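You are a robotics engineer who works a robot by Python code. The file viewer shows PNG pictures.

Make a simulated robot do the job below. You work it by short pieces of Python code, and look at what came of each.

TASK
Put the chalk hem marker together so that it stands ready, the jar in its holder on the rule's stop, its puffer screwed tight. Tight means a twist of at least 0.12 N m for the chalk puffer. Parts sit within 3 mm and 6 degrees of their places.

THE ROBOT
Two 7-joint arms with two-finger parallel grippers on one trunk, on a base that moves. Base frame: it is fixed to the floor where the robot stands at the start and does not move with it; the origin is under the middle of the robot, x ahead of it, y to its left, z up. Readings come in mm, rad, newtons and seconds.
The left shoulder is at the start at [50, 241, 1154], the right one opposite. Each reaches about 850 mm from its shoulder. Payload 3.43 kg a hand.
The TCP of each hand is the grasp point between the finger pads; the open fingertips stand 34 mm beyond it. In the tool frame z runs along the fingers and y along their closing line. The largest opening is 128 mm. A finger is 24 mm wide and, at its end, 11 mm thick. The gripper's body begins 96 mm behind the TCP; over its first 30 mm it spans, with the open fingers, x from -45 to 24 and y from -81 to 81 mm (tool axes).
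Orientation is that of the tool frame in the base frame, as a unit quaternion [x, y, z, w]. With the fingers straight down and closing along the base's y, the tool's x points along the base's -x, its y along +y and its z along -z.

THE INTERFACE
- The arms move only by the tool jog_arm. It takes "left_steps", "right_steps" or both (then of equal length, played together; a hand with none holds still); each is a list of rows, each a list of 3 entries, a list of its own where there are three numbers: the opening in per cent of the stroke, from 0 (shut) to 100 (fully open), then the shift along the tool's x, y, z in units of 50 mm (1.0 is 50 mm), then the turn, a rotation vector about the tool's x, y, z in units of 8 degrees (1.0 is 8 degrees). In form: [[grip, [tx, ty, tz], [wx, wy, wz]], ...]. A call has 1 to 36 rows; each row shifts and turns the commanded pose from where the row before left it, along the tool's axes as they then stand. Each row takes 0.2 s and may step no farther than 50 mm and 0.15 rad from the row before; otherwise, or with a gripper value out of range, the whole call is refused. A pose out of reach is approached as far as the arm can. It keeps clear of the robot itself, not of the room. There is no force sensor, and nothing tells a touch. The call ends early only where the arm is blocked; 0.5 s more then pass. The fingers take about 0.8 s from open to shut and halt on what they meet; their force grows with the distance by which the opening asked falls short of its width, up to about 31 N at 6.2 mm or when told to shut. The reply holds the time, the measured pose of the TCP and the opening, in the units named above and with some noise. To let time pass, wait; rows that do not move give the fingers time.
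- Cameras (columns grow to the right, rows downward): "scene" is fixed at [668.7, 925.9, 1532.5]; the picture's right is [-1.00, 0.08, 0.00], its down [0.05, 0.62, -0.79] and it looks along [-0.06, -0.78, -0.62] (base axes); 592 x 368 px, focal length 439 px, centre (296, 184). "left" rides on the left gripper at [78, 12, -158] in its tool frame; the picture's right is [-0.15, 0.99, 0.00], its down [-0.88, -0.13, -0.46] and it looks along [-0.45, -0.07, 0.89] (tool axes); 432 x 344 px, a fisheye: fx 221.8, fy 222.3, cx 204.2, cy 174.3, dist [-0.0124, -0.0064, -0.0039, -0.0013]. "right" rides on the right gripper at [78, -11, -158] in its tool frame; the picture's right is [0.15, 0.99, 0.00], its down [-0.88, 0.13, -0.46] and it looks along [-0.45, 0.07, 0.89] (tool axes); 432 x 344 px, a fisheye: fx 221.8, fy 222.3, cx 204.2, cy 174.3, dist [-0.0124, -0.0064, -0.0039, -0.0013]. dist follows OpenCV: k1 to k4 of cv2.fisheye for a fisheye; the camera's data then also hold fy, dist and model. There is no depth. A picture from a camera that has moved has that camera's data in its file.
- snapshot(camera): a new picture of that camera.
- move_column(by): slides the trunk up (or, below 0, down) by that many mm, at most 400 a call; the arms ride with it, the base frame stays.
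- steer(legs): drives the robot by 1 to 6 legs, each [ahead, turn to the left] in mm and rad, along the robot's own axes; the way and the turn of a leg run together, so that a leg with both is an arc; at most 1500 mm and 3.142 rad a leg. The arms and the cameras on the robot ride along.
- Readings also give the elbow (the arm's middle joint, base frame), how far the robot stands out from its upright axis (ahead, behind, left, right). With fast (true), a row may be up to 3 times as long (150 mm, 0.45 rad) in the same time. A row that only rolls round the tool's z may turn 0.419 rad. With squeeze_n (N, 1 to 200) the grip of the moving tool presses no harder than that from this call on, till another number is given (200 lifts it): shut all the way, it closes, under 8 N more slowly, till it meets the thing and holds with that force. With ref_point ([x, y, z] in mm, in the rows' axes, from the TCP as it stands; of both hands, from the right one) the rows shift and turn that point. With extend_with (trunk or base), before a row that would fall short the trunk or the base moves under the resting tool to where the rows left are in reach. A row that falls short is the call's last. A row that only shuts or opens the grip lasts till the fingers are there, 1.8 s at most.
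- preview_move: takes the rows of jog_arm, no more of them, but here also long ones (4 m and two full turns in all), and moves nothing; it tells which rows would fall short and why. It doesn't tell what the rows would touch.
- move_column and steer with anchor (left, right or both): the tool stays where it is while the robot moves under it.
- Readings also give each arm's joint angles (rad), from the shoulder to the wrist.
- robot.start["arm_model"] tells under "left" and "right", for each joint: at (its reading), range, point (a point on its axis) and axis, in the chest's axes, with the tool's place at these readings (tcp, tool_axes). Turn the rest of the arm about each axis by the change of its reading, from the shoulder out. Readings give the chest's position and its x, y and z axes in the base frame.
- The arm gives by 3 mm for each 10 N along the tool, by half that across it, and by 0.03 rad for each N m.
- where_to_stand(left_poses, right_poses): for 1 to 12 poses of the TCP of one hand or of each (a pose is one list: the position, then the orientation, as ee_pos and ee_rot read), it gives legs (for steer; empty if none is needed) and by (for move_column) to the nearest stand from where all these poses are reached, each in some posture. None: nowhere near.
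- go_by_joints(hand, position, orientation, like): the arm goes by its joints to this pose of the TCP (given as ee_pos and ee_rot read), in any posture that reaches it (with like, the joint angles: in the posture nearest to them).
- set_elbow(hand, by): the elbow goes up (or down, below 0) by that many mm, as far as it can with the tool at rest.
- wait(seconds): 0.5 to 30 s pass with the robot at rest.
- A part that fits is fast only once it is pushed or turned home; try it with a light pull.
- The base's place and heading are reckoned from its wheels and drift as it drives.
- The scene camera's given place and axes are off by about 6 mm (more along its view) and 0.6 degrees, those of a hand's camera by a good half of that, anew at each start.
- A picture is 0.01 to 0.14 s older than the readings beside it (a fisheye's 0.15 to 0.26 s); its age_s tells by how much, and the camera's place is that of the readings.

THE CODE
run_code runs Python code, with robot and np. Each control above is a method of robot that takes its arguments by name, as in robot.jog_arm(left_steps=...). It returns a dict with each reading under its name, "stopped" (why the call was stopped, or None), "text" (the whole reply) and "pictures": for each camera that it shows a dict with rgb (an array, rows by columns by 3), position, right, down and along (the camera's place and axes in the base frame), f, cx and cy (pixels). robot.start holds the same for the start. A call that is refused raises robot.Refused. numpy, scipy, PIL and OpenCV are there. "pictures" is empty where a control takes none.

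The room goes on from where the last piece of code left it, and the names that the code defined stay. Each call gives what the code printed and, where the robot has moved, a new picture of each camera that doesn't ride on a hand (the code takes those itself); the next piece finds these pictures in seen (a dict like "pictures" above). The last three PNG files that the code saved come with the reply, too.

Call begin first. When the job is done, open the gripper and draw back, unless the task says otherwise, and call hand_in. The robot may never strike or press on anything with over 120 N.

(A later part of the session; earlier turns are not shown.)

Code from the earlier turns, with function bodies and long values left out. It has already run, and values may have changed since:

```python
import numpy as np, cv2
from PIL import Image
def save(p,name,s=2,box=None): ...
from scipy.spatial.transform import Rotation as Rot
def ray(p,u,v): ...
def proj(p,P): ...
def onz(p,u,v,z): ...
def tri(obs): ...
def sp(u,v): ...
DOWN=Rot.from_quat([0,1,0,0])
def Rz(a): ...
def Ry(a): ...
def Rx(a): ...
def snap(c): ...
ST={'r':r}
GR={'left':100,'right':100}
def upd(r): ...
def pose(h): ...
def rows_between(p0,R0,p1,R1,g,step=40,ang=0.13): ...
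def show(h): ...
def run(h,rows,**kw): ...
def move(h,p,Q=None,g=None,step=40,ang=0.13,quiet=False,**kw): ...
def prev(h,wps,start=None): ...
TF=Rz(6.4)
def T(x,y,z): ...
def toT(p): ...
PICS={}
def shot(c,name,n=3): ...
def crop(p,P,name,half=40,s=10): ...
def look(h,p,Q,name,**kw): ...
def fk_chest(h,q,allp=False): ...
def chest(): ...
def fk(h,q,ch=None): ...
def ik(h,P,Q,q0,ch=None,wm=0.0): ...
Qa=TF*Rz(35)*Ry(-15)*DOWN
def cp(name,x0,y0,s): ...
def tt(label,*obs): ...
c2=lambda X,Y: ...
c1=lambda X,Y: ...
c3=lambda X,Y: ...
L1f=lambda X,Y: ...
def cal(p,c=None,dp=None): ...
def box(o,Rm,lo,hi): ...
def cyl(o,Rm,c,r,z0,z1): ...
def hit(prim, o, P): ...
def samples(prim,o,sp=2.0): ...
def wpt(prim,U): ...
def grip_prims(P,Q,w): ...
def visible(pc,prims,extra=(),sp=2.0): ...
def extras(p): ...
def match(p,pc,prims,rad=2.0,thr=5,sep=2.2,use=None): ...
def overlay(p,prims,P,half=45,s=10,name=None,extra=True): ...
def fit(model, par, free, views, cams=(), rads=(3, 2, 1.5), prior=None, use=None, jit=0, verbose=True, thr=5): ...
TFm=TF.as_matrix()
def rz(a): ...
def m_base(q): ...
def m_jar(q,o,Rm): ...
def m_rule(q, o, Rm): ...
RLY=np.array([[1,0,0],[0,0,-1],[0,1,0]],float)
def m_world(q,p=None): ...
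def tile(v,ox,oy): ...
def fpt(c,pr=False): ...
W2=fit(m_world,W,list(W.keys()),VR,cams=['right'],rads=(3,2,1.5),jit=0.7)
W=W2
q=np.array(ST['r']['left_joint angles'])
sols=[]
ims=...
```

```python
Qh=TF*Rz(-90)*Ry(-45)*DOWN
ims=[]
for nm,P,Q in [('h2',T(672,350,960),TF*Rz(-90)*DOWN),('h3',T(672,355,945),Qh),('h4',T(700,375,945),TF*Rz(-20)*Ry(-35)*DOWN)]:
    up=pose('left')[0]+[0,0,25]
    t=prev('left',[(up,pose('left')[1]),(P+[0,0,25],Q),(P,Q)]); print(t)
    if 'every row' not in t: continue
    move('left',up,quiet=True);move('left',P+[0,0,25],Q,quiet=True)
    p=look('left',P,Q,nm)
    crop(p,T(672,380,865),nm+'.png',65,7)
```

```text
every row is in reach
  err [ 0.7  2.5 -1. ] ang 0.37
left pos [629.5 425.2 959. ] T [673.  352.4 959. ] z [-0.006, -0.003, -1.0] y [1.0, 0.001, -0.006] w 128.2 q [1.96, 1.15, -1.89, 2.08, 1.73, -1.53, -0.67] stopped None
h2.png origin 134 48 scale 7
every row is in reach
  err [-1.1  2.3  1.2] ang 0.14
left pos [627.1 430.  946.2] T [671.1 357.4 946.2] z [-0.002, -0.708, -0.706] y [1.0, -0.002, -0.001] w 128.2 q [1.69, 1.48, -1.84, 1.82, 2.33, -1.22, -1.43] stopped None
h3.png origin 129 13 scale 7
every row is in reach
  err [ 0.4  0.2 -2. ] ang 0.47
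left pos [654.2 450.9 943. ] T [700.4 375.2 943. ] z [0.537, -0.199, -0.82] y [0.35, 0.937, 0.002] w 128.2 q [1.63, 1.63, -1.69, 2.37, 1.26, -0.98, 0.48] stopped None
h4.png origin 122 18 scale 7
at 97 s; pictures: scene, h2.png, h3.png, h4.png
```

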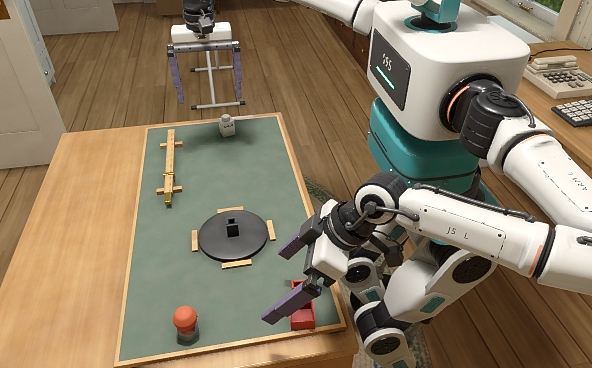

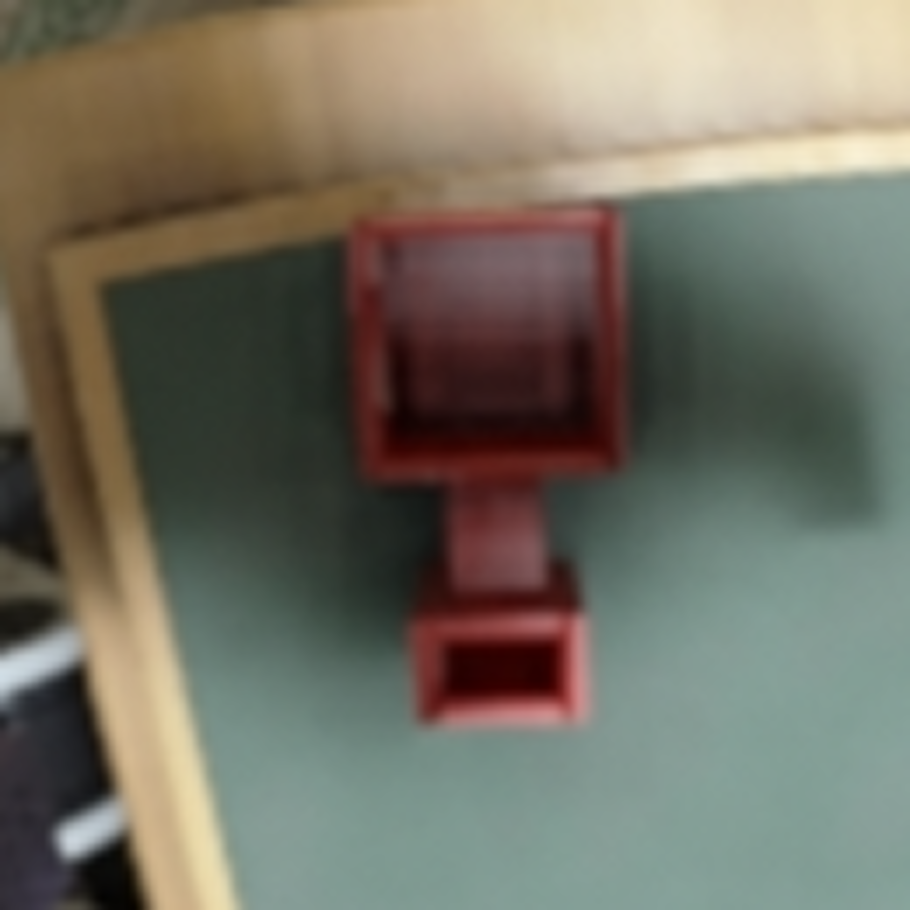

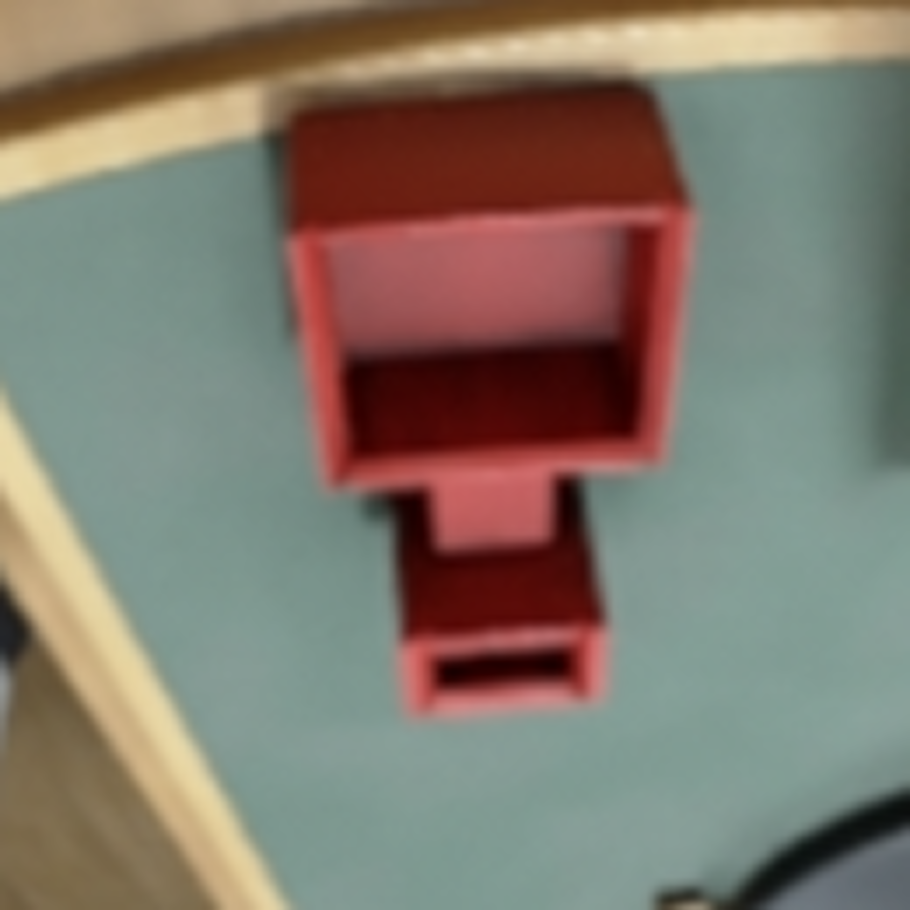

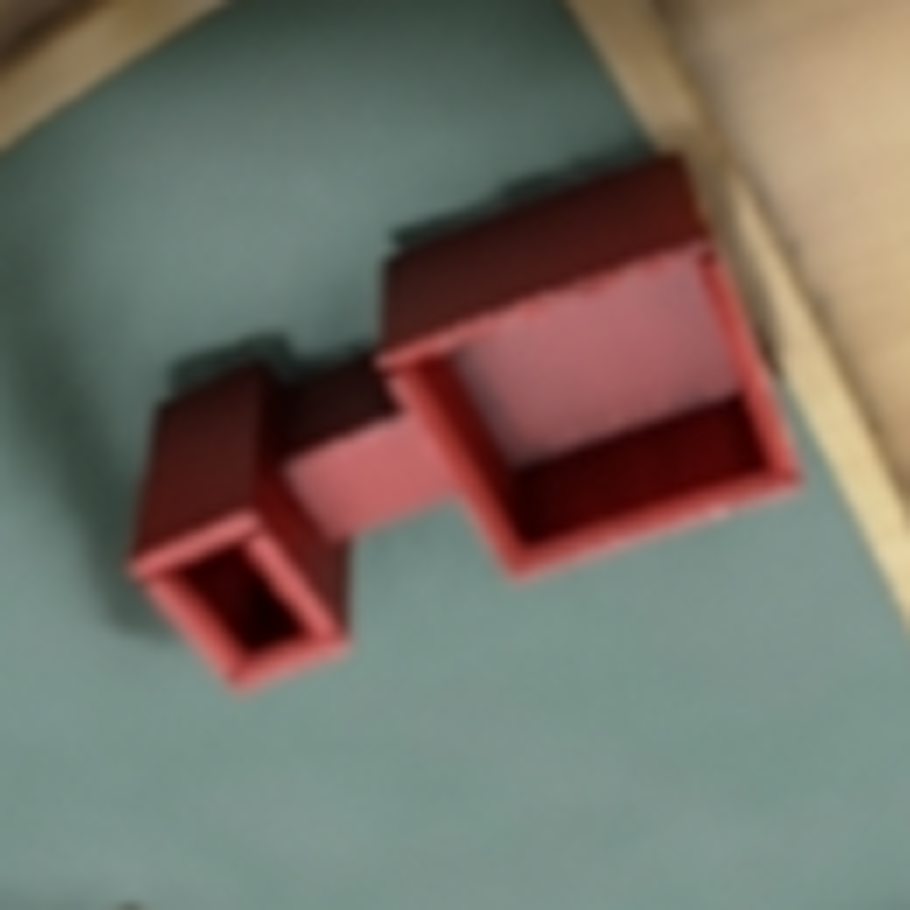

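```python
W0=dict(W)
_=fit(m_world,W,[],['lcal0','lcal1','lcal2','b1','b2','p1','h3'],cams=['left'],rads=(4,3,2,1.5),jit=0.7)
def tc(label,*obs):
    X,e=tri([(cal(p),u,v) for p,u,v in obs]); print(label,toT(X),e); return toT(X)
h2=cp('h2',134,48,7);h3=cp('h3',129,13,7);h4=cp('h4',122,18,7)
tc('cup -X+Y',h2(347,215),h3(288,235),h4(712,240));tc('cup +X+Y',h2(623,203),h3(694,205),h4(803,484));tc('cup +X-Y',h2(628,470),h3(666,464),h4(516,581));tc('cup -X-Y',h2(362,478),h3(330,492),h4(376,362))
tc('slv -X+Y',h2(409,618),h3(399,640),h4(254,510));tc('slv +X+Y',h2(588,611),h3(607,622),h4(352,648));tc('slv +X-Y',h2(590,722),h3(603,700),h4(235,693));tc('slv -X-Y',h2(417,724),h3(408,716),h4(130,572))
tc('cup bottom',h3(290,115),h4(683,155));tc('bridge',h2(452,592),h3(437,552),h4(283,462));tc('floor',h2(400,412),h3(345,365),h4(440,340));tc('floor',h2(580,408),h3(618,342),h4(512,470))
p1=cp('p1',155,77,10);p2=cp('p2',140,52,8);b1f=cp('b1',0,0,2.5)
tc('bulb ctr',p1(456,445),p2(455,405),b1f(864,277));tc('nozzle tip',p1(275,266),p2(224,160))
```

```text
{'lcal0': (478, 0.21), 'lcal1': (351, 0.15), 'lcal2': (354, 0.12), 'b1': (583, 0.2), 'b2': (571, 0.17), 'p1': (362, 0.17), 'h3': (379, 0.24)}
{}
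left [-3.37, 1.25, -0.62, -0.53, 0.32, 0.28]
{'lcal0': [0.1, -0.1, -0.8], 'lcal1': [-0.1, -0.9, -0.8], 'lcal2': [0.3, 0.8, -0.1], 'b1': [-0.5, -1.7, 1.6], 'b2': [0.1, -0.7, 0.1], 'p1': [0.2, 1.4, 2.4], 'h3': [-0.1, -0.4, 0.2]}
cup -X+Y [658.3 419.8 867.1] [[-0.7, 0.3], [1.0, -0.2], [0.3, -0.1]]
cup +X+Y [701.6 414.8 866. ] [[-0.8, 0.6], [1.1, -0.3], [0.4, -0.0]]
cup +X-Y [696.9 371.6 866.7] [[-0.7, -0.2], [0.9, -0.2], [-0.4, 0.2]]
cup -X-Y [653.6 376.4 866.9] [[-0.4, 0.2], [0.5, -0.1], [0.1, 0.0]]
slv -X+Y [658.4 354.6 876.8] [[-0.4, -0.3], [0.7, 0.0], [-0.4, 0.0]]
slv +X+Y [686.9 350.9 876.3] [[-0.8, 0.1], [1.1, 0.0], [-0.0, -0.2]]
slv +X-Y [685.  331.8 876.4] [[-0.6, -0.2], [0.8, -0.1], [-0.3, 0.1]]
slv -X-Y [656.6 336.1 877.4] [[-0.4, -0.1], [0.8, 0.3], [-0.2, -0.4]]
cup bottom [658.3 419.7 843.4] [[0.4, 0.3], [0.2, -0.4]]
bridge [664.6 353.5 860.9] [[-0.7, -0.5], [0.6, -0.5], [-0.8, 0.8]]
floor [660.  383.7 854.7] [[-0.8, 0.7], [3.1, 1.9], [1.6, -3.1]]
floor [692.1 377.5 848.6] [[0.5, 1.4], [-0.8, 0.1], [1.8, -0.7]]
bulb ctr [876.  382.2 885.1] [[0.5, -0.4], [-0.5, 0.4], [-0.2, 0.0]]
nozzle tip [860.2 361.  857.1] [[0.5, -0.0], [-0.7, 0.1]]
at 97 s; pictures: none, as the robot has not moved
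```

```python
def m_hold(q,o,Rm):
    # origin: sleeve bottom centre; +y toward the cup
    return {'slv':box(o,Rm,[-q['vx'],-q['vy'],0],[q['vx'],q['vy'],q['vh']]),'brg':box(o,Rm,[-q['gx'],q['vy'],0],[q['gx'],q['ud']-q['uw'],q['gh']]),'cup':box(o,Rm,[-q['uw'],q['ud']-q['uw'],0],[q['uw'],q['ud']+q['uw'],q['uh']])}
def m_puff(q,o,Rm):
    return {'cap':cyl(o,Rm,(0,0),q['pr'],0,q['ph']),'eq':cyl(o,Rm,(0,0),q['er'],q['ez']-.01,q['ez']+.01),'top':cyl(o,Rm,(0,0),q['fr'],q['fz']-.01,q['fz']+.01),'noz':box(o,Rm,[q['pr'],-1.5,q['nz']-1.5],[q['nl'],1.5,q['nz']+1.5])}
def m_left(q,p=None):
    d=m_hold(q,TFm@[q['hx'],q['hy'],q['z0']],TFm@rz(q['hyaw']))
    d.update(m_puff(q,TFm@[q['px'],q['py'],q['z0']],TFm@rz(q['pyaw'])))
    return d
W.update(hx=671.7,hy=343.3,hyaw=-6.5,vx=14.4,vy=9.4,vh=34,gx=8,gh=18,ud=52.5,uw=21.8,uh=24,px=876,py=382.2,pyaw=-127,pr=16.5,ph=17,er=18,ez=42,fr=13,fz=55,nz=13,nl=26.5)
W=fit(m_left,W,['hx','hy','hyaw','vx','vy','vh','gx','gh','ud','uw','uh'],['h1','h2','h3','h4'],rads=(2,1.5),jit=0.7,use=lambda n:n in('slv','brg','cup'))
ims=[overlay(PICS[v],m_left(W),T(672,380,865),64,5) for v in('h2','h3','h4')]
Image.fromarray(np.hstack(ims)).save('c1.png')
ims=[overlay(PICS[v],m_left(W),T(876,382,875),40,8) for v in('p1','p2','b1')]
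Image.fromarray(np.hstack(ims)).save('c2.png')
```

```text
{'h1': (165, 0.47), 'h2': (119, 0.28), 'h3': (158, 0.16), 'h4': (149, 0.15)}
{'hx': 671.4, 'hy': 344.99, 'hyaw': -6.28, 'vx': 13.67, 'vy': 9.08, 'vh': 34.79, 'gx': 8.12, 'gh': 19.92, 'ud': 51.77, 'uw': 21.11, 'uh': 25.01}
{'h1': [-0.7, -0.5, 2.0], 'h2': [-0.9, 1.0, -0.3], 'h3': [0.7, -1.2, -0.5], 'h4': [1.0, 0.5, 0.2]}
at 97 s; pictures: c1.png, c2.png
```

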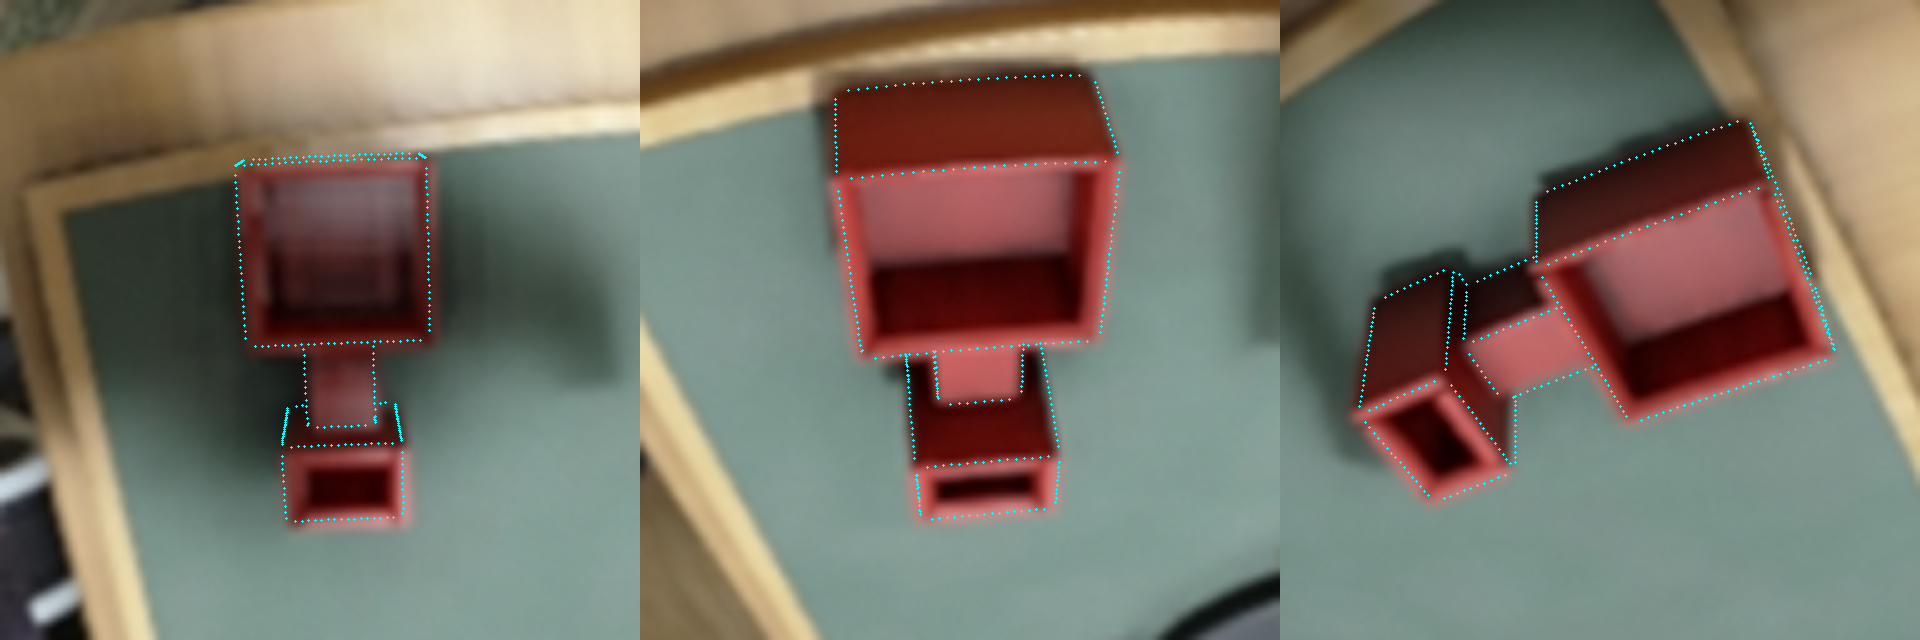

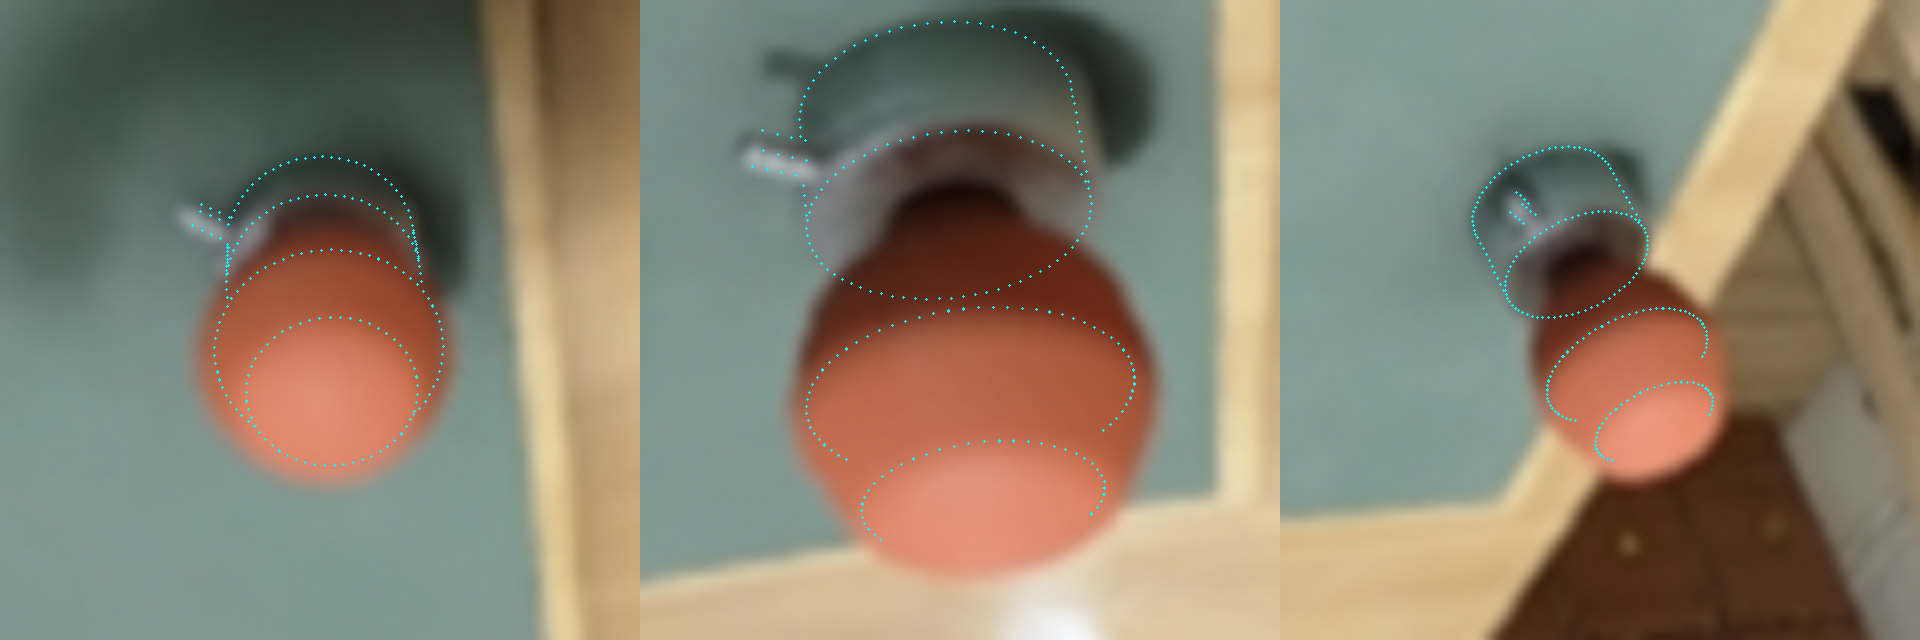

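```python
move('left',pose('left')[0]+[0,0,70],quiet=True)
move('left',T(720,450,1080),TF*Rz(-60)*Ry(-30)*DOWN)
def rule_frame(q): return TFm@np.array([q['rx'],q['ry'],q['rz']]),Rot.from_matrix(TFm@rz(q['ryaw'])@RLY)
oR,QR=rule_frame(W)
al=30
Qp=TF*Rz(W['ryaw'])*Rx(al)*Rz(-90)*DOWN
G=oR+QR.apply([0,0,97]); Pp=G-Qp.apply([0,0,26])
print('pick',toT(Pp),'lowest',(Pp+Qp.apply([-12,0,34]))[2])
# rule frame in tool frame
oT=Qp.inv().apply(oR-Pp); QT=Qp.inv()*QR
QRi=TF*Rz(W['byaw'])*Rz(90); oRi=T(W['bx'],W['by'],W['sz'])
Qi=QRi*QT.inv(); Pi=oRi-Qi.apply(oT)
print('insert',toT(Pi),TF.inv().apply(Qi.apply([0,0,1])).round(2).tolist(),TF.inv().apply(Qi.apply([1,0,0])).round(2).tolist())
print(prev('right',[(Pp+[0,0,80],Qp),(Pp,Qp),(Pp+[0,0,80],Qp),(T(780,-60,1040),Qp),(T(770,60,1060),Qi),(Pi+[0,0,60],Qi),(Pi,Qi)]))
q=ST['r']['right_joint angles']
for P,Q in [(Pp+[0,0,80],Qp),(Pp,Qp),(T(780,-60,1040),Qp),(T(770,60,1060),Qi),(Pi,Qi)]:
    q,e,m=ik('right',P,Q,q,wm=3); print(np.round(q,2).tolist(),round(e,1),round(m,2),toT(fk('right',q)[2][3]))
```

```text
err [-0.5 -0.8 -0.3] ang 0.35
left pos [ 664.9  526.7 1079.7] T [ 719.5  449.3 1079.7] z [0.251, -0.438, -0.863] y [0.866, 0.5, -0.002] w 128.2 q [1.78, 1.47, -1.38, 1.71, 2.02, -1.57, -0.71] stopped None
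pick [ 920.7 -103.1  881. ] lowest 845.5990601173778
insert [758.7 163.6 998.8] [0.87, -0.0, -0.5] [-0.5, 0.0, -0.87]
every row is in reach
[1.54, 0.41, -1.41, 0.72, -1.2, 1.49, -1.27] 0.0 0.52 [ 628.4 -290.1 1145.8]
[1.41, 0.39, -1.42, 0.68, -1.22, 1.38, -1.36] 0.0 0.63 [ 627.2 -284.  1107.8]
[1.63, 0.76, -1.36, 1.61, -1.18, 1.42, -0.7] 0.0 0.59 [ 573.4 -383.8 1170.3]
[2.11, 0.14, -1.91, 2.11, -2.21, 1.51, -1.06] 0.0 0.4 [ 605.1 -208.5 1307. ]
[1.87, -0.2, -1.89, 1.8, -2.31, 1.62, -1.04] 0.0 0.2 [ 625.4 -103.3 1235.1]
at 99 s; pictures: scene
```

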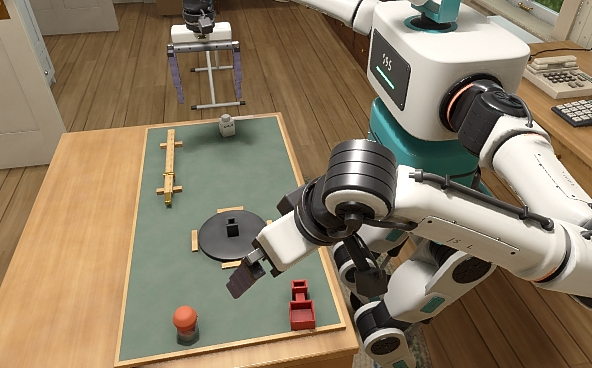

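```python
def settle(t=0.5): return upd(robot.wait(seconds=t))
def goto(h,P,Q,n=3,tol=0.4,**kw):
    move(h,P,Q,quiet=True,**kw)
    for i in range(n):
        settle(); p,Qc=pose(h); e=np.linalg.norm(p-P); a=np.degrees((Qc*Q.inv()).magnitude())
        if e<tol and a<0.15: break
        if e>12: print('far off',e); break
        move(h,P,Q,quiet=True)
    settle(); p,Qc=pose(h); print('  goto err',toT(p-P),round(np.degrees((Qc*Q.inv()).magnitude()),2),'T',toT(p),'w',ST['r'][h+'_gripper_width'],'q',np.round(ST['r'][h+'_joint angles'],2).tolist())
_shot=shot
def shot(c,name,n=3):
    p=_shot(c,name,n)
    if c!='scene':
        p['w']=ST['r'][c+'_gripper_width']
    p['L']=pose('left');p['R']=pose('right');p['wL']=ST['r']['left_gripper_width'];p['wR']=ST['r']['right_gripper_width']
    occ=[]
    if c!='left': occ+=grip_prims(*p['L'],p['wL'])
    if c!='right': occ+=grip_prims(*p['R'],p['wR'])
    p['occ']=occ
    return p
move('right',Pp+[0,0,100],Qp,g=45)
goto('right',Pp+[0,0,40],Qp)
p=shot('right','g1')
overlay(p,m_world(W),G,110,5,'c1.png')
Wg=fit(m_world,W,['rx','ry','rz','ryaw'],['g1'],rads=(2,1.5),use=lambda n:n in('rule','tenon','stop'),prior={'rz':(W['rz'],1)})
save(shot('scene','s'),'s.png',4,(100,20,300,220))
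```

```text
err [ 1.3  1.5 -1.2] ang 0.47
right pos [927.8   1.6 979.8] T [ 922.2 -101.8  979.8] z [-0.006, 0.498, -0.867] y [1.0, 0.004, -0.004] w 57.1 q [1.57, 0.39, -1.41, 0.69, -1.2, 1.53, -1.28] stopped None
  goto err [1.6 0.5 0.1] 0.28 T [ 922.3 -102.6  921.1] w 57.1 q [1.47, 0.42, -1.41, 0.73, -1.22, 1.42, -1.3]
c1.png origin 89 48 scale 5
{'g1': (183, 0.39)}
{'rx': 922.67, 'ry': 9.36, 'rz': 856.08, 'ryaw': -0.21}
at 105 s; pictures: scene, c1.png, s.png
```

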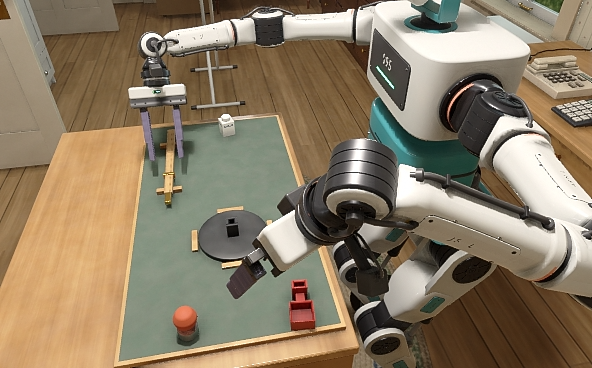

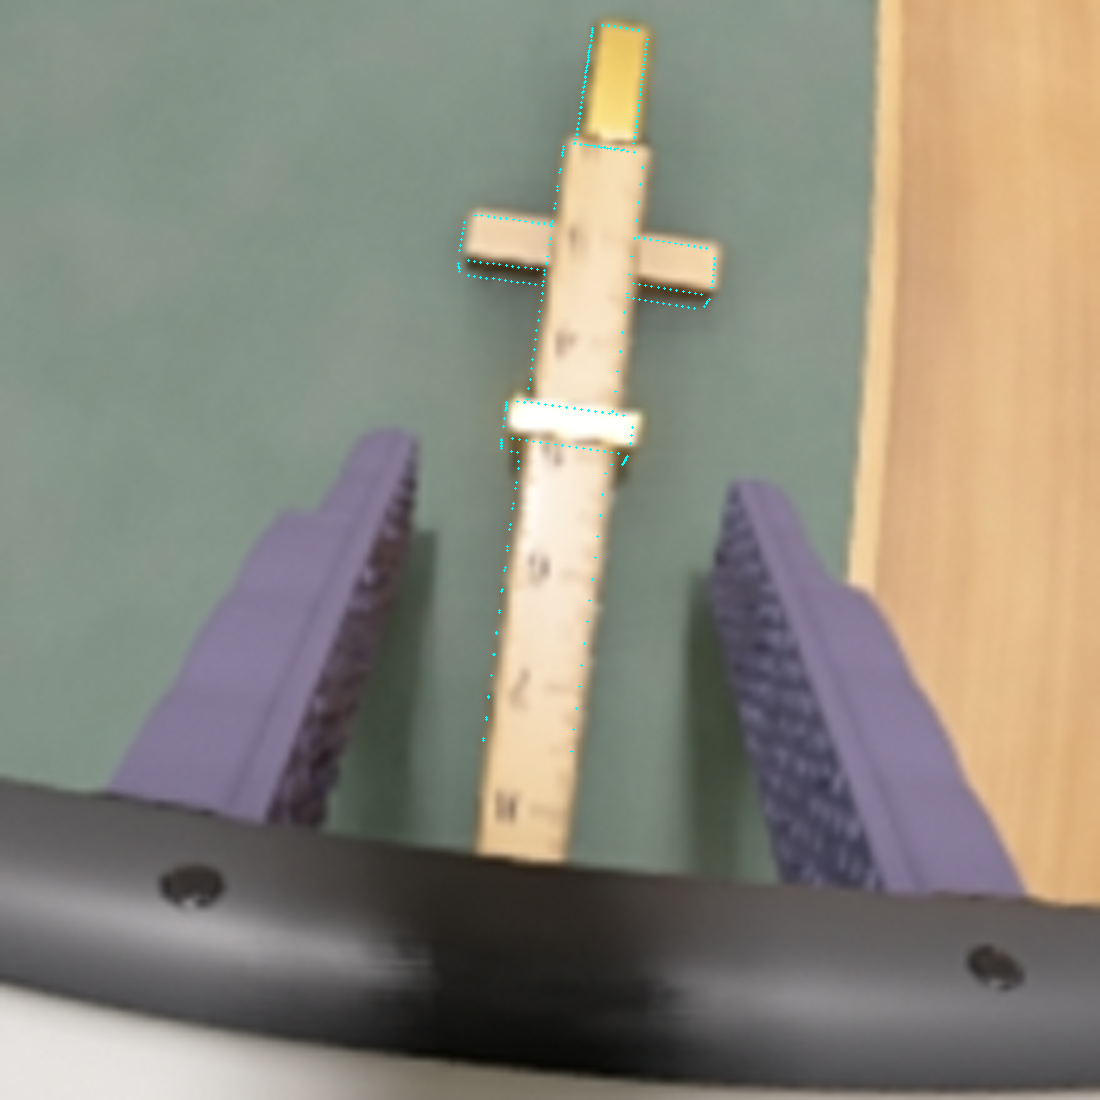

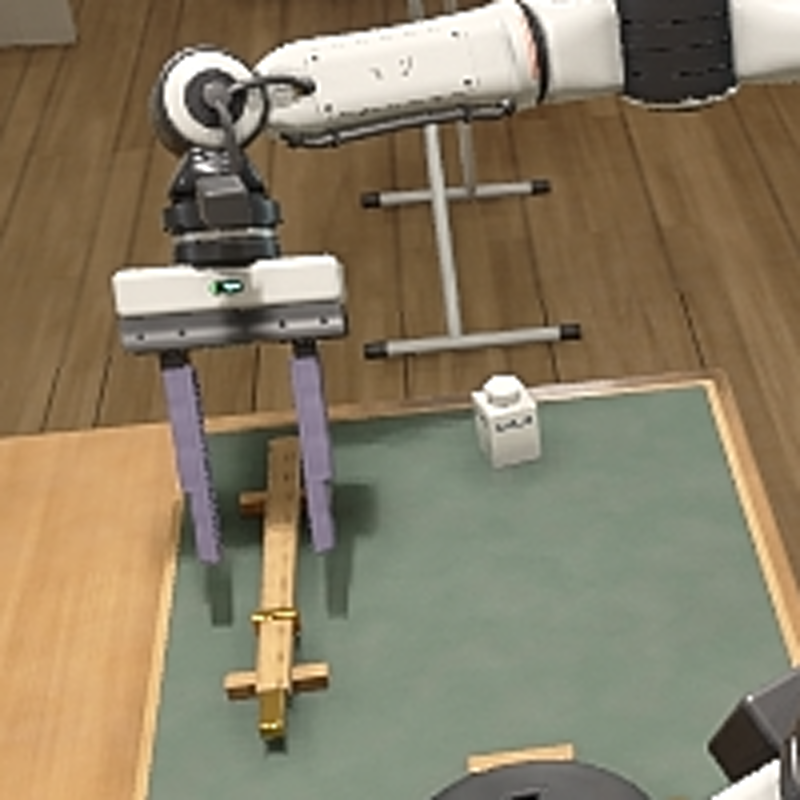

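```python
for i in range(6):
    r=settle(0.7); print(r['clock'],toT(r['right_ee_pos']),toT(r['left_ee_pos']),r['chest position'],r['robot x, y, heading'])
for d in [(1,0,0),(1,0,0),(1,0,0),(-1,0,0),(-1,0,0),(-1,0,0),(-1,0,0),(0,1,0),(0,1,0),(0,-1,0),(0,-1,0),(0,0,1),(0,0,1),(0,0,-1),(0,0,-1),(0,0,0),(0,0,0)]:
    move('right',pose('right')[0]+T(*d),quiet=True); r=settle(); print(d,toT(r['right_ee_pos']))
```

```text
105.4 [ 922.3 -102.7  921. ] [ 719.1  449.5 1079.7] [278.8, 89.7, 1152.6] [281.1, 89.0, 0.106]
106.1 [ 922.3 -102.7  921. ] [ 719.1  449.5 1079.7] [278.8, 89.7, 1152.6] [281.1, 89.0, 0.106]
106.8 [ 922.3 -102.6  921. ] [ 719.1  449.5 1079.7] [278.8, 89.7, 1152.6] [281.1, 89.0, 0.106]
107.5 [ 922.3 -102.6  921. ] [ 719.1  449.5 1079.7] [278.8, 89.7, 1152.6] [281.1, 89.0, 0.106]
108.2 [ 922.3 -102.6  921. ] [ 719.1  449.5 1079.7] [278.8, 89.7, 1152.6] [281.1, 89.0, 0.106]
108.9 [ 922.3 -102.6  921. ] [ 719.1  449.5 1079.7] [278.8, 89.7, 1152.6] [281.1, 89.0, 0.106]
(1, 0, 0) [ 921.7 -103.7  924.1]
(1, 0, 0) [ 923.4 -103.8  921.1]
(1, 0, 0) [ 923.4 -103.9  921. ]
(-1, 0, 0) [ 923.4 -103.9  921. ]
(-1, 0, 0) [ 921.4 -102.4  921.4]
(-1, 0, 0) [ 919.8 -103.3  923. ]
(-1, 0, 0) [ 918.6 -104.2  921.4]
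(0, 1, 0) [ 920.1 -103.7  922.3]
(0, 1, 0) [ 920.  -100.9  923. ]
(0, -1, 0) [ 919.3 -102.4  922.2]
(0, -1, 0) [ 920.3 -103.9  921.9]
(0, 0, 1) [ 919.3 -104.   924.3]
(0, 0, 1) [ 920.3 -102.9  923.9]
(0, 0, -1) [ 920.7 -103.5  924. ]
(0, 0, -1) [ 919.8 -103.9  922.2]
(0, 0, 0) [ 919.8 -103.9  922.3]
(0, 0, 0) [ 919.7 -104.   922.3]
at 125 s; pictures: scene
```

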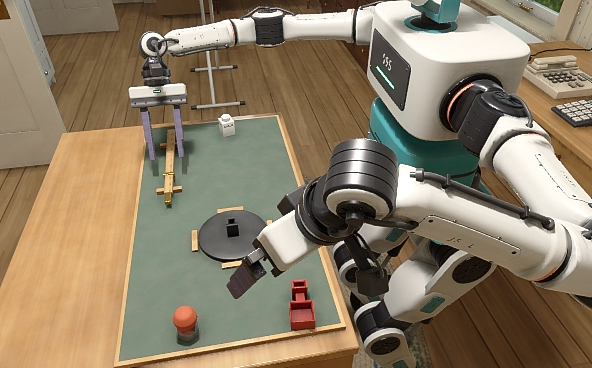

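```python
CMD={h:pose(h) for h in('left','right')}; LOG={'left':[],'right':[]}
def mv(h,P=None,Q=None,g=None,step=40,ang=0.13,quiet=False,hold=0,**kw):
    p0,R0=CMD[h]
    P=p0 if P is None else np.array(P,float); Q=R0 if Q is None else Q
    if g is not None: GR[h]=g
    rows=rows_between(p0,R0,P,Q,GR[h],step,ang)+[[float(GR[h]),[0,0,0],[0,0,0]]]*hold
    r=run(h,rows,**kw)
    p,Qm=pose(h); e=p-P; a=np.degrees((Qm*Q.inv()).as_rotvec())
    bad=r['stopped'] or 'out of reach' in r['text'] or 'short' in r['text']
    CMD[h]=(P,Q)
    if bad: print('!!',r['text']); CMD[h]=pose(h)
    else: LOG[h].append(np.r_[e,a])
    if not quiet or bad: print(h,'T',toT(p),'err',toT(e),'ang',np.round(toT(a),2).tolist(),'w',r[h+'_gripper_width'],'q',np.round(r[h+'_joint angles'],2).tolist())
    return r
def resync(h,n=6):
    m=np.mean(LOG[h][-n:],0); P,Q=CMD[h]
    CMD[h]=(P+m[:3],Rot.from_rotvec(np.radians(m[3:]))*Q); LOG[h]=[x-m for x in LOG[h]]
    print('resync',h,toT(m[:3]),np.round(toT(m[3:]),2).tolist())
def mount(p):
    P,Q=p['tcp']; return Q.inv().apply(p['position']-P),Q.inv().apply(np.array([p['right'],p['down'],p['along']]))
for c in('left','right'):
    ms=[mount(p) for p in PICS.values() if p['cam']==c]
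    print(c,np.round(np.mean([m[0] for m in ms],0),2).tolist(),np.round(np.std([m[0] for m in ms],0),2).tolist(),np.round(np.median([m[1] for m in ms],0),4).tolist())
MOUNT={c:(np.median([mount(p)[0] for p in PICS.values() if p['cam']==c],0),np.median([mount(p)[1] for p in PICS.values() if p['cam']==c],0)) for c in('left','right')}
def setcam(p,P,Q):
    m=MOUNT[p['cam']]; p['position']=P+Q.apply(m[0]); p['right'],p['down'],p['along']=Q.apply(m[1]); p['tcp']=(P,Q)
def cshot(c,name,n=3):
    p=shot(c,name,n); p['cL']=CMD['left'];p['cR']=CMD['right']
    if c!='scene': p['read']=p['tcp']; setcam(p,*CMD[c])
    return p
def m_shift(q,p=None):
    d=m_world(q); s=TFm@[q['dx'],q['dy'],q['dz']]
    return {k:(v[0],v[1]+s,v[2],v[3]) for k,v in d.items()}
W.update(dx=0,dy=0,dz=0)
for d in [(0,0,0),(1,0,0),(1,0,0),(-1,0,0),(-1,0,0),(0,1,0),(0,-1,0),(0,0,1),(0,0,-1),(0,0,30),(0,0,-30)]:
    mv('right',CMD['right'][0]+T(*d),quiet=True); settle(); cshot('right','t')
    W_=fit(m_shift,W,['dx','dy','dz'],['t'],rads=(3,2,1.5),verbose=False)
    print(d,'read-cmd',toT(LOG['right'][-1][:3]),np.round(toT(LOG['right'][-1][3:]),2).tolist(),'seen shift',np.round([W_['dx'],W_['dy'],W_['dz']],2).tolist())
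```

```text
left [78.24, 11.99, -157.6] [0.93, 1.09, 0.35] [[-0.146, 0.9893, -0.0001], [-0.8805, -0.1301, -0.4557], [-0.4509, -0.0662, 0.8901]]
right [77.43, -11.74, -157.96] [0.71, 0.79, 0.97] [[0.1461, 0.9893, -0.0008], [-0.8802, 0.1299, -0.4566], [-0.4518, 0.0674, 0.8897]]
(0, 0, 0) read-cmd [0. 0. 0.] [-0.1, -0.05, -0.1] seen shift [-0.1, 0.95, -0.35]
(1, 0, 0) read-cmd [-1.  0.  0.] [0.08, -0.04, -0.18] seen shift [0.89, 0.98, -0.38]
(1, 0, 0) read-cmd [-0.2 -0.1  0.1] [-0.08, -0.03, -0.18] seen shift [0.87, 1.23, -0.55]
(-1, 0, 0) read-cmd [-1.   0.7  0.8] [-0.08, -0.07, -0.02] seen shift [0.59, 0.72, 0.43]
(-1, 0, 0) read-cmd [ 0.5  0.7 -0.7] [-0.01, -0.11, -0.2] seen shift [0.6, 0.57, 0.51]
(0, 1, 0) read-cmd [ 0.2  1.6 -1.1] [0.0, 0.0, 0.0] seen shift [0.42, 0.53, 0.54]
(0, -1, 0) read-cmd [0.4 0.8 0.8] [0.0, 0.0, 0.0] seen shift [-0.38, 0.67, -0.52]
(0, 0, 1) read-cmd [ 0.4  1.  -0.2] [-0.07, 0.08, 0.02] seen shift [-0.35, 0.58, 0.62]
(0, 0, -1) read-cmd [0.4 1.  0.8] [-0.07, 0.08, 0.02] seen shift [-0.38, 0.66, -0.39]
(0, 0, 30) read-cmd [-0.7  1.7  0.3] [-0.01, -0.11, -0.2] seen shift [0.69, 0.05, 0.3]
(0, 0, -30) read-cmd [ 0.3  1.3 -0.1] [-0.17, 0.15, 0.12] seen shift [-0.22, -0.53, -0.34]
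at 136 s; pictures: scene
```

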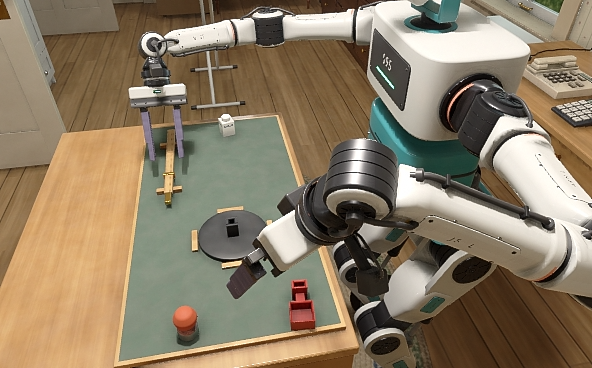

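```python
MOUNT['left']=(np.array([77.9,11.6,-157.8]),np.array([[-0.146,0.9893,0],[-0.8803,-0.13,-0.4562],[-0.4513,-0.0667,0.8899]]))
MOUNT['right']=(np.array([77.9,-11.6,-157.8]),np.array([[0.146,0.9893,0],[-0.8803,0.13,-0.4562],[-0.4513,0.0667,0.8899]]))
resync('right',10)
mv('right',Pp+[0,0,15],Qp,g=35,step=15); mv('right',Pp+[0,0,0.5],Qp,step=8); settle()
p=cshot('right','g2'); W_=fit(m_shift,W,['dx','dy','dz'],['g2'],rads=(3,2,1.5))
overlay(p,m_world(W),G,110,5,'c1.png')
save(shot('scene','s'),'s.png',8,(130,100,220,220))
```

```text
resync right [-0.1  0.8  0.1] [-0.04, -0.01, -0.06]
right T [ 920.9 -102.4  896.2] err [0.2 0.7 0.2] ang [-0.02, 0.25, 0.05] w 44.7 q [1.43, 0.39, -1.41, 0.69, -1.23, 1.4, -1.34]
right T [ 920.3 -103.1  881.8] err [-0.4 -0.   0.3] ang [-0.02, 0.25, 0.05] w 44.7 q [1.41, 0.39, -1.41, 0.68, -1.23, 1.38, -1.35]
{'g2': (342, 0.32)}
{'dx': 0.76, 'dy': 2.46, 'dz': -1.85}
c1.png origin 92 44 scale 5
at 138 s; pictures: scene, c1.png, s.png
```

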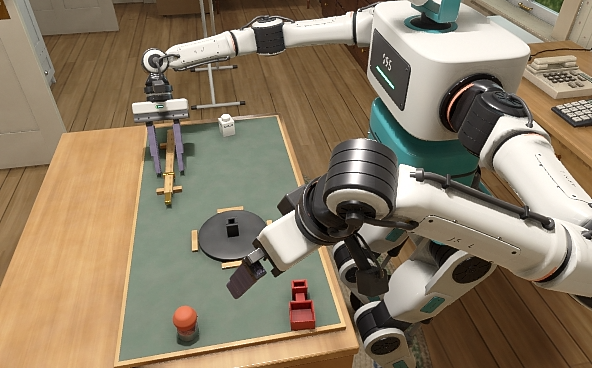

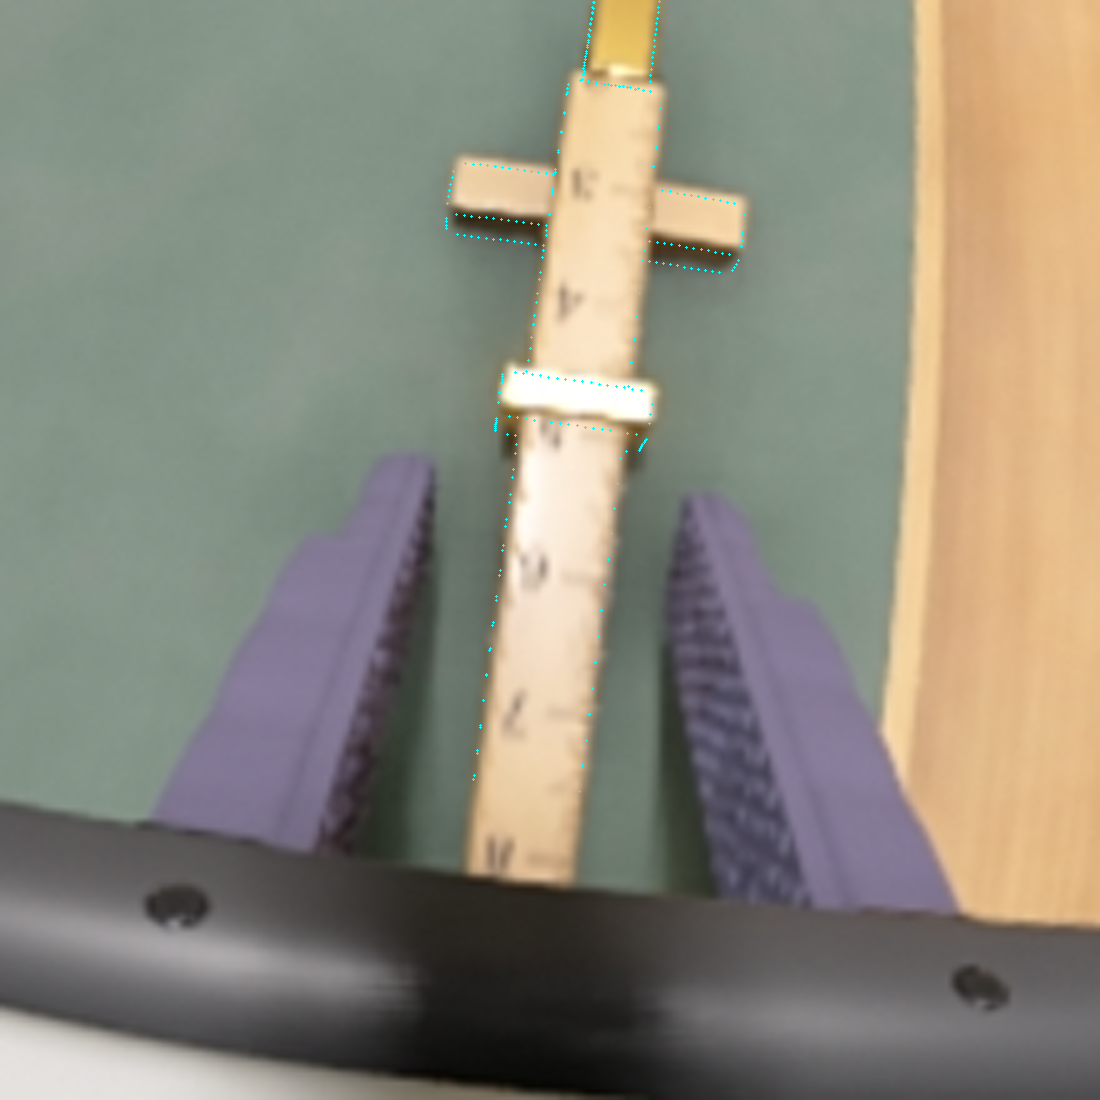

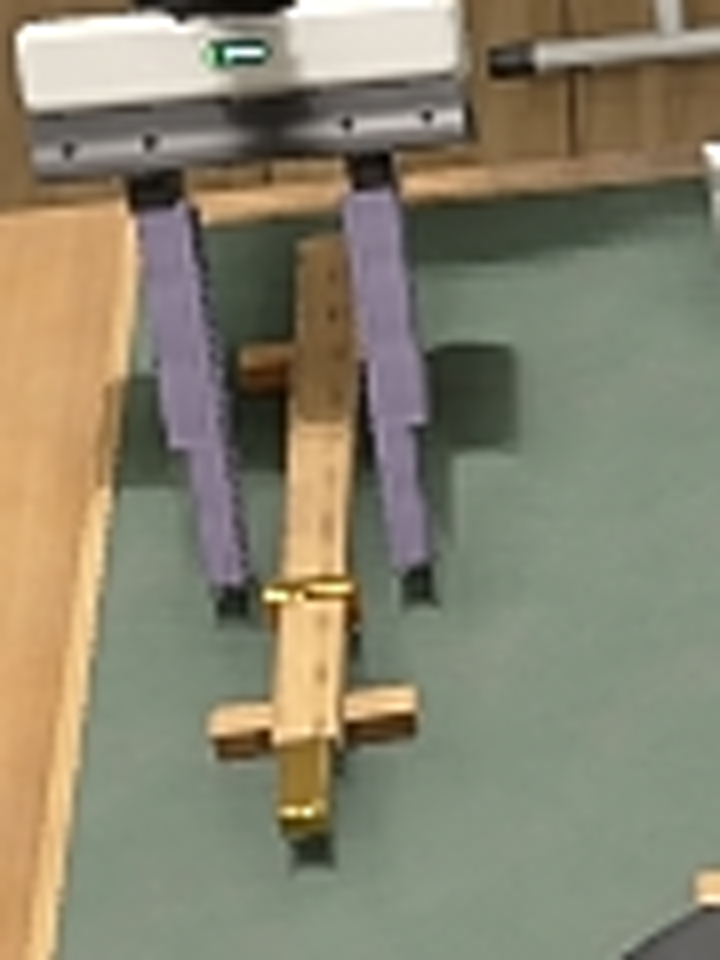

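```python
mv('right',CMD['right'][0]+T(1.3,1.0,-1.0),quiet=True); settle()
def grip(h,g,**kw):
    GR[h]=g; r=upd(robot.jog_arm(**{h+'_steps':[[float(g),[0,0,0],[0,0,0]]]},**kw)); r=settle(0.5); print(h,'width',r[h+'_gripper_width']); return r
grip('right',20); grip('right',0)
p=cshot('right','g3')
mv('right',CMD['right'][0]+[0,0,12],step=6); mv('right',CMD['right'][0]+[0,0,70],step=25); settle()
p=cshot('right','g4')
Image.fromarray(np.hstack([cv2.resize(PICS[v]['rgb'][20:240,130:300],None,fx=4,fy=4,interpolation=cv2.INTER_CUBIC) for v in('g3','g4')])).save('c1.png')
```

```text
right width 25.2
right width 18.9
right T [ 921.6 -100.9  892.4] err [-0.4  1.3 -0.1] ang [-0.02, 0.25, 0.05] w 18.9 q [1.42, 0.39, -1.41, 0.68, -1.23, 1.4, -1.34]
right T [ 921.6 -100.9  964.2] err [-0.4  1.3  1.7] ang [-0.02, 0.25, 0.05] w 18.9 q [1.54, 0.4, -1.39, 0.7, -1.22, 1.5, -1.27]
at 144 s; pictures: scene, c1.png
```

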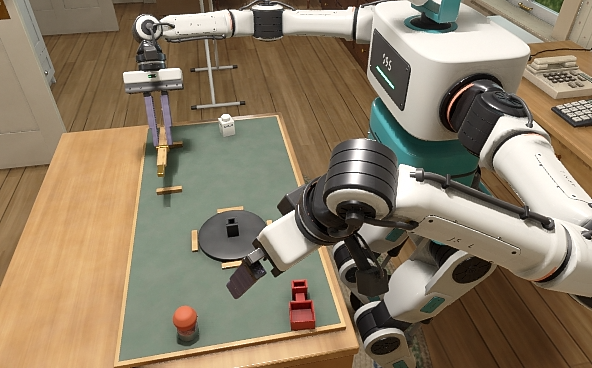

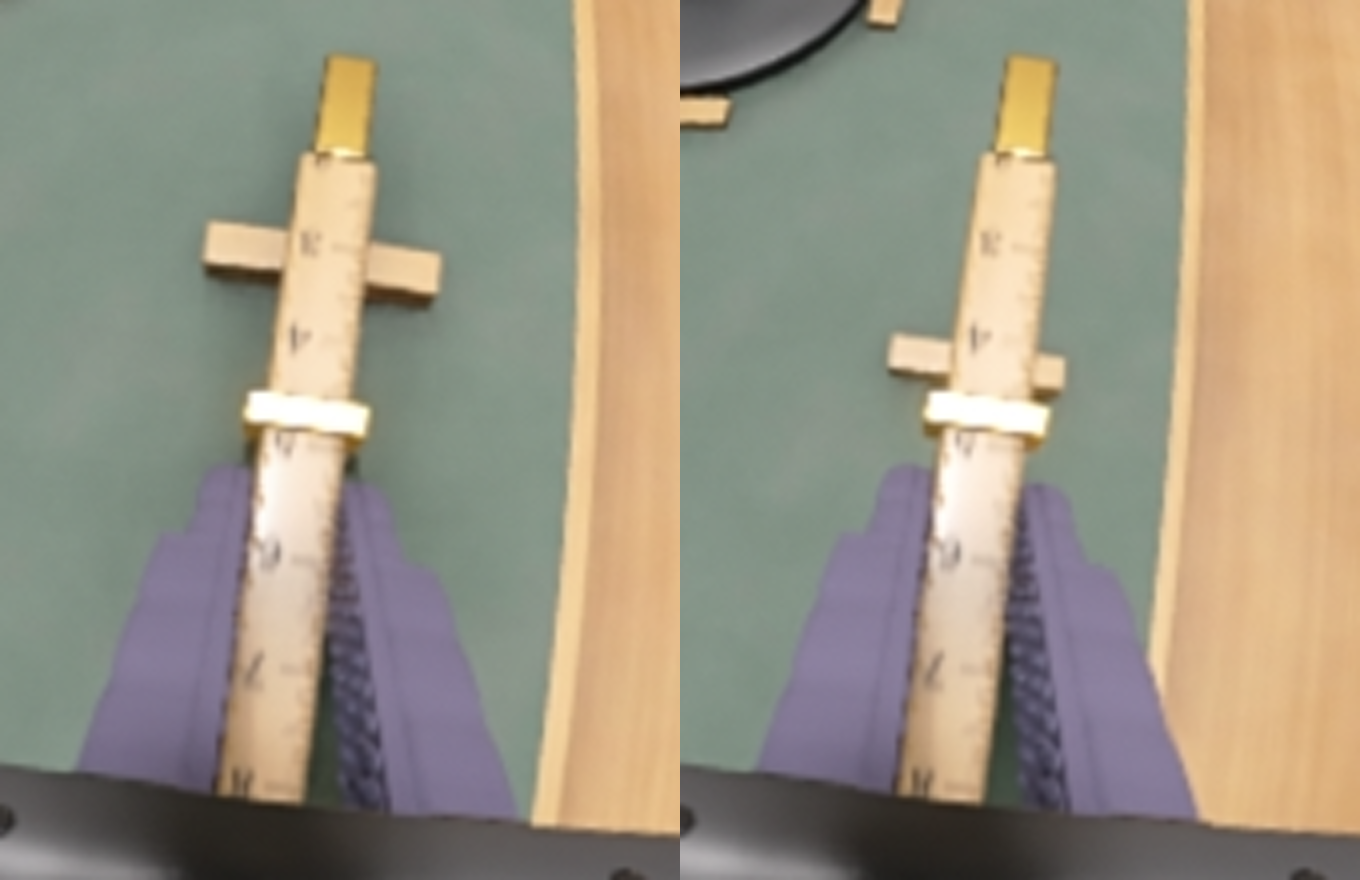

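```python
# rule in the tool frame, from the right camera
HR=dict(W); HR.update(ox=oT[0],oy=oT[1],oz=oT[2],ax=0,ay=0,az_=0,rt=4.8,tt=4.6,kt=8)
def held_rule(q,P,Q):
    o=P+Q.apply([q['ox'],q['oy'],q['oz']]); Qr=Q*QT*Rot.from_rotvec(np.radians([q['ax'],q['ay'],q['az_']])); return o,Qr
def m_heldrule(q,p):
    o,Qr=held_rule(q,*p['cR']); return m_rule(q,o,Qr.as_matrix())
H1=fit(m_heldrule,HR,['ox','oy','oz','ay'],['g3','g4'],rads=(3,2,1.5)); print(oT)
mv('right',T(860,-80,1050),Qp)
mv('right',T(790,40,1090),Qi,ang=0.1)
mv('right',Pi+[0,0,75],Qi); mv('right',Pi+[0,0,60],Qi,step=15)
Ql=TF*Rz(-90)*Ry(-50)*DOWN
print(prev('left',[(T(785,300,1000),Ql),(T(785,235,925),Ql)]))
mv('left',T(785,300,1000),Ql); mv('left',T(785,240,930),Ql,step=25); settle()
pr=cshot('right','i1r'); pl=cshot('left','i1l')
def m_ins(q,p):
    d=m_heldrule(q,p); d.update(m_base(q)); return d
Image.fromarray(np.hstack([overlay(pr,m_ins(H1,pr),oRi+[0,0,50],70,5),overlay(pl,m_ins(H1,pl),oRi+[0,0,50],70,5)])).save('c1.png')
save(pl,'l.png',2)
```

```text
{'g3': (162, 0.38), 'g4': (162, 0.44)}
{'ox': 84.7, 'oy': -0.12, 'oz': 77.51, 'ay': -0.12}
[84.  -0.  74.5]
right T [ 858.7  -79.9 1051.7] err [-1.3  0.1  1.7] ang [0.03, 0.19, -0.05] w 18.9 q [1.64, 0.59, -1.36, 1.17, -1.18, 1.52, -0.94]
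right T [ 789.4   41.  1091. ] err [-0.6  1.   1. ] ang [0.01, 0.45, -0.13] w 18.9 q [2.02, 0.27, -1.78, 2.09, -2.24, 1.56, -1.25]
right T [ 760.1  163.8 1074.3] err [1.4 0.2 0.5] ang [0.0, 0.04, -0.38] w 18.9 q [1.98, -0.16, -1.74, 1.78, -2.2, 1.66, -1.17]
right T [ 760.6  163.6 1060.2] err [1.9 0.  1.4] ang [0.04, -0.12, -0.22] w 18.9 q [1.96, -0.16, -1.78, 1.8, -2.22, 1.65, -1.14]
every row is in reach
left T [ 785.   299.9 1001.5] err [ 0.  -0.1  1.5] ang [-0.11, 0.16, 0.06] w 128.2 q [1.43, 1.09, -1.4, 1.45, 2.34, -1.33, -1.31]
left T [783.5 241.6 929.4] err [-1.5  1.6 -0.6] ang [0.08, 0.26, -0.08] w 128.2 q [1.3, 1.01, -1.43, 1.52, 2.26, -1.13, -1.29]
at 155 s; pictures: scene, c1.png, l.png
```

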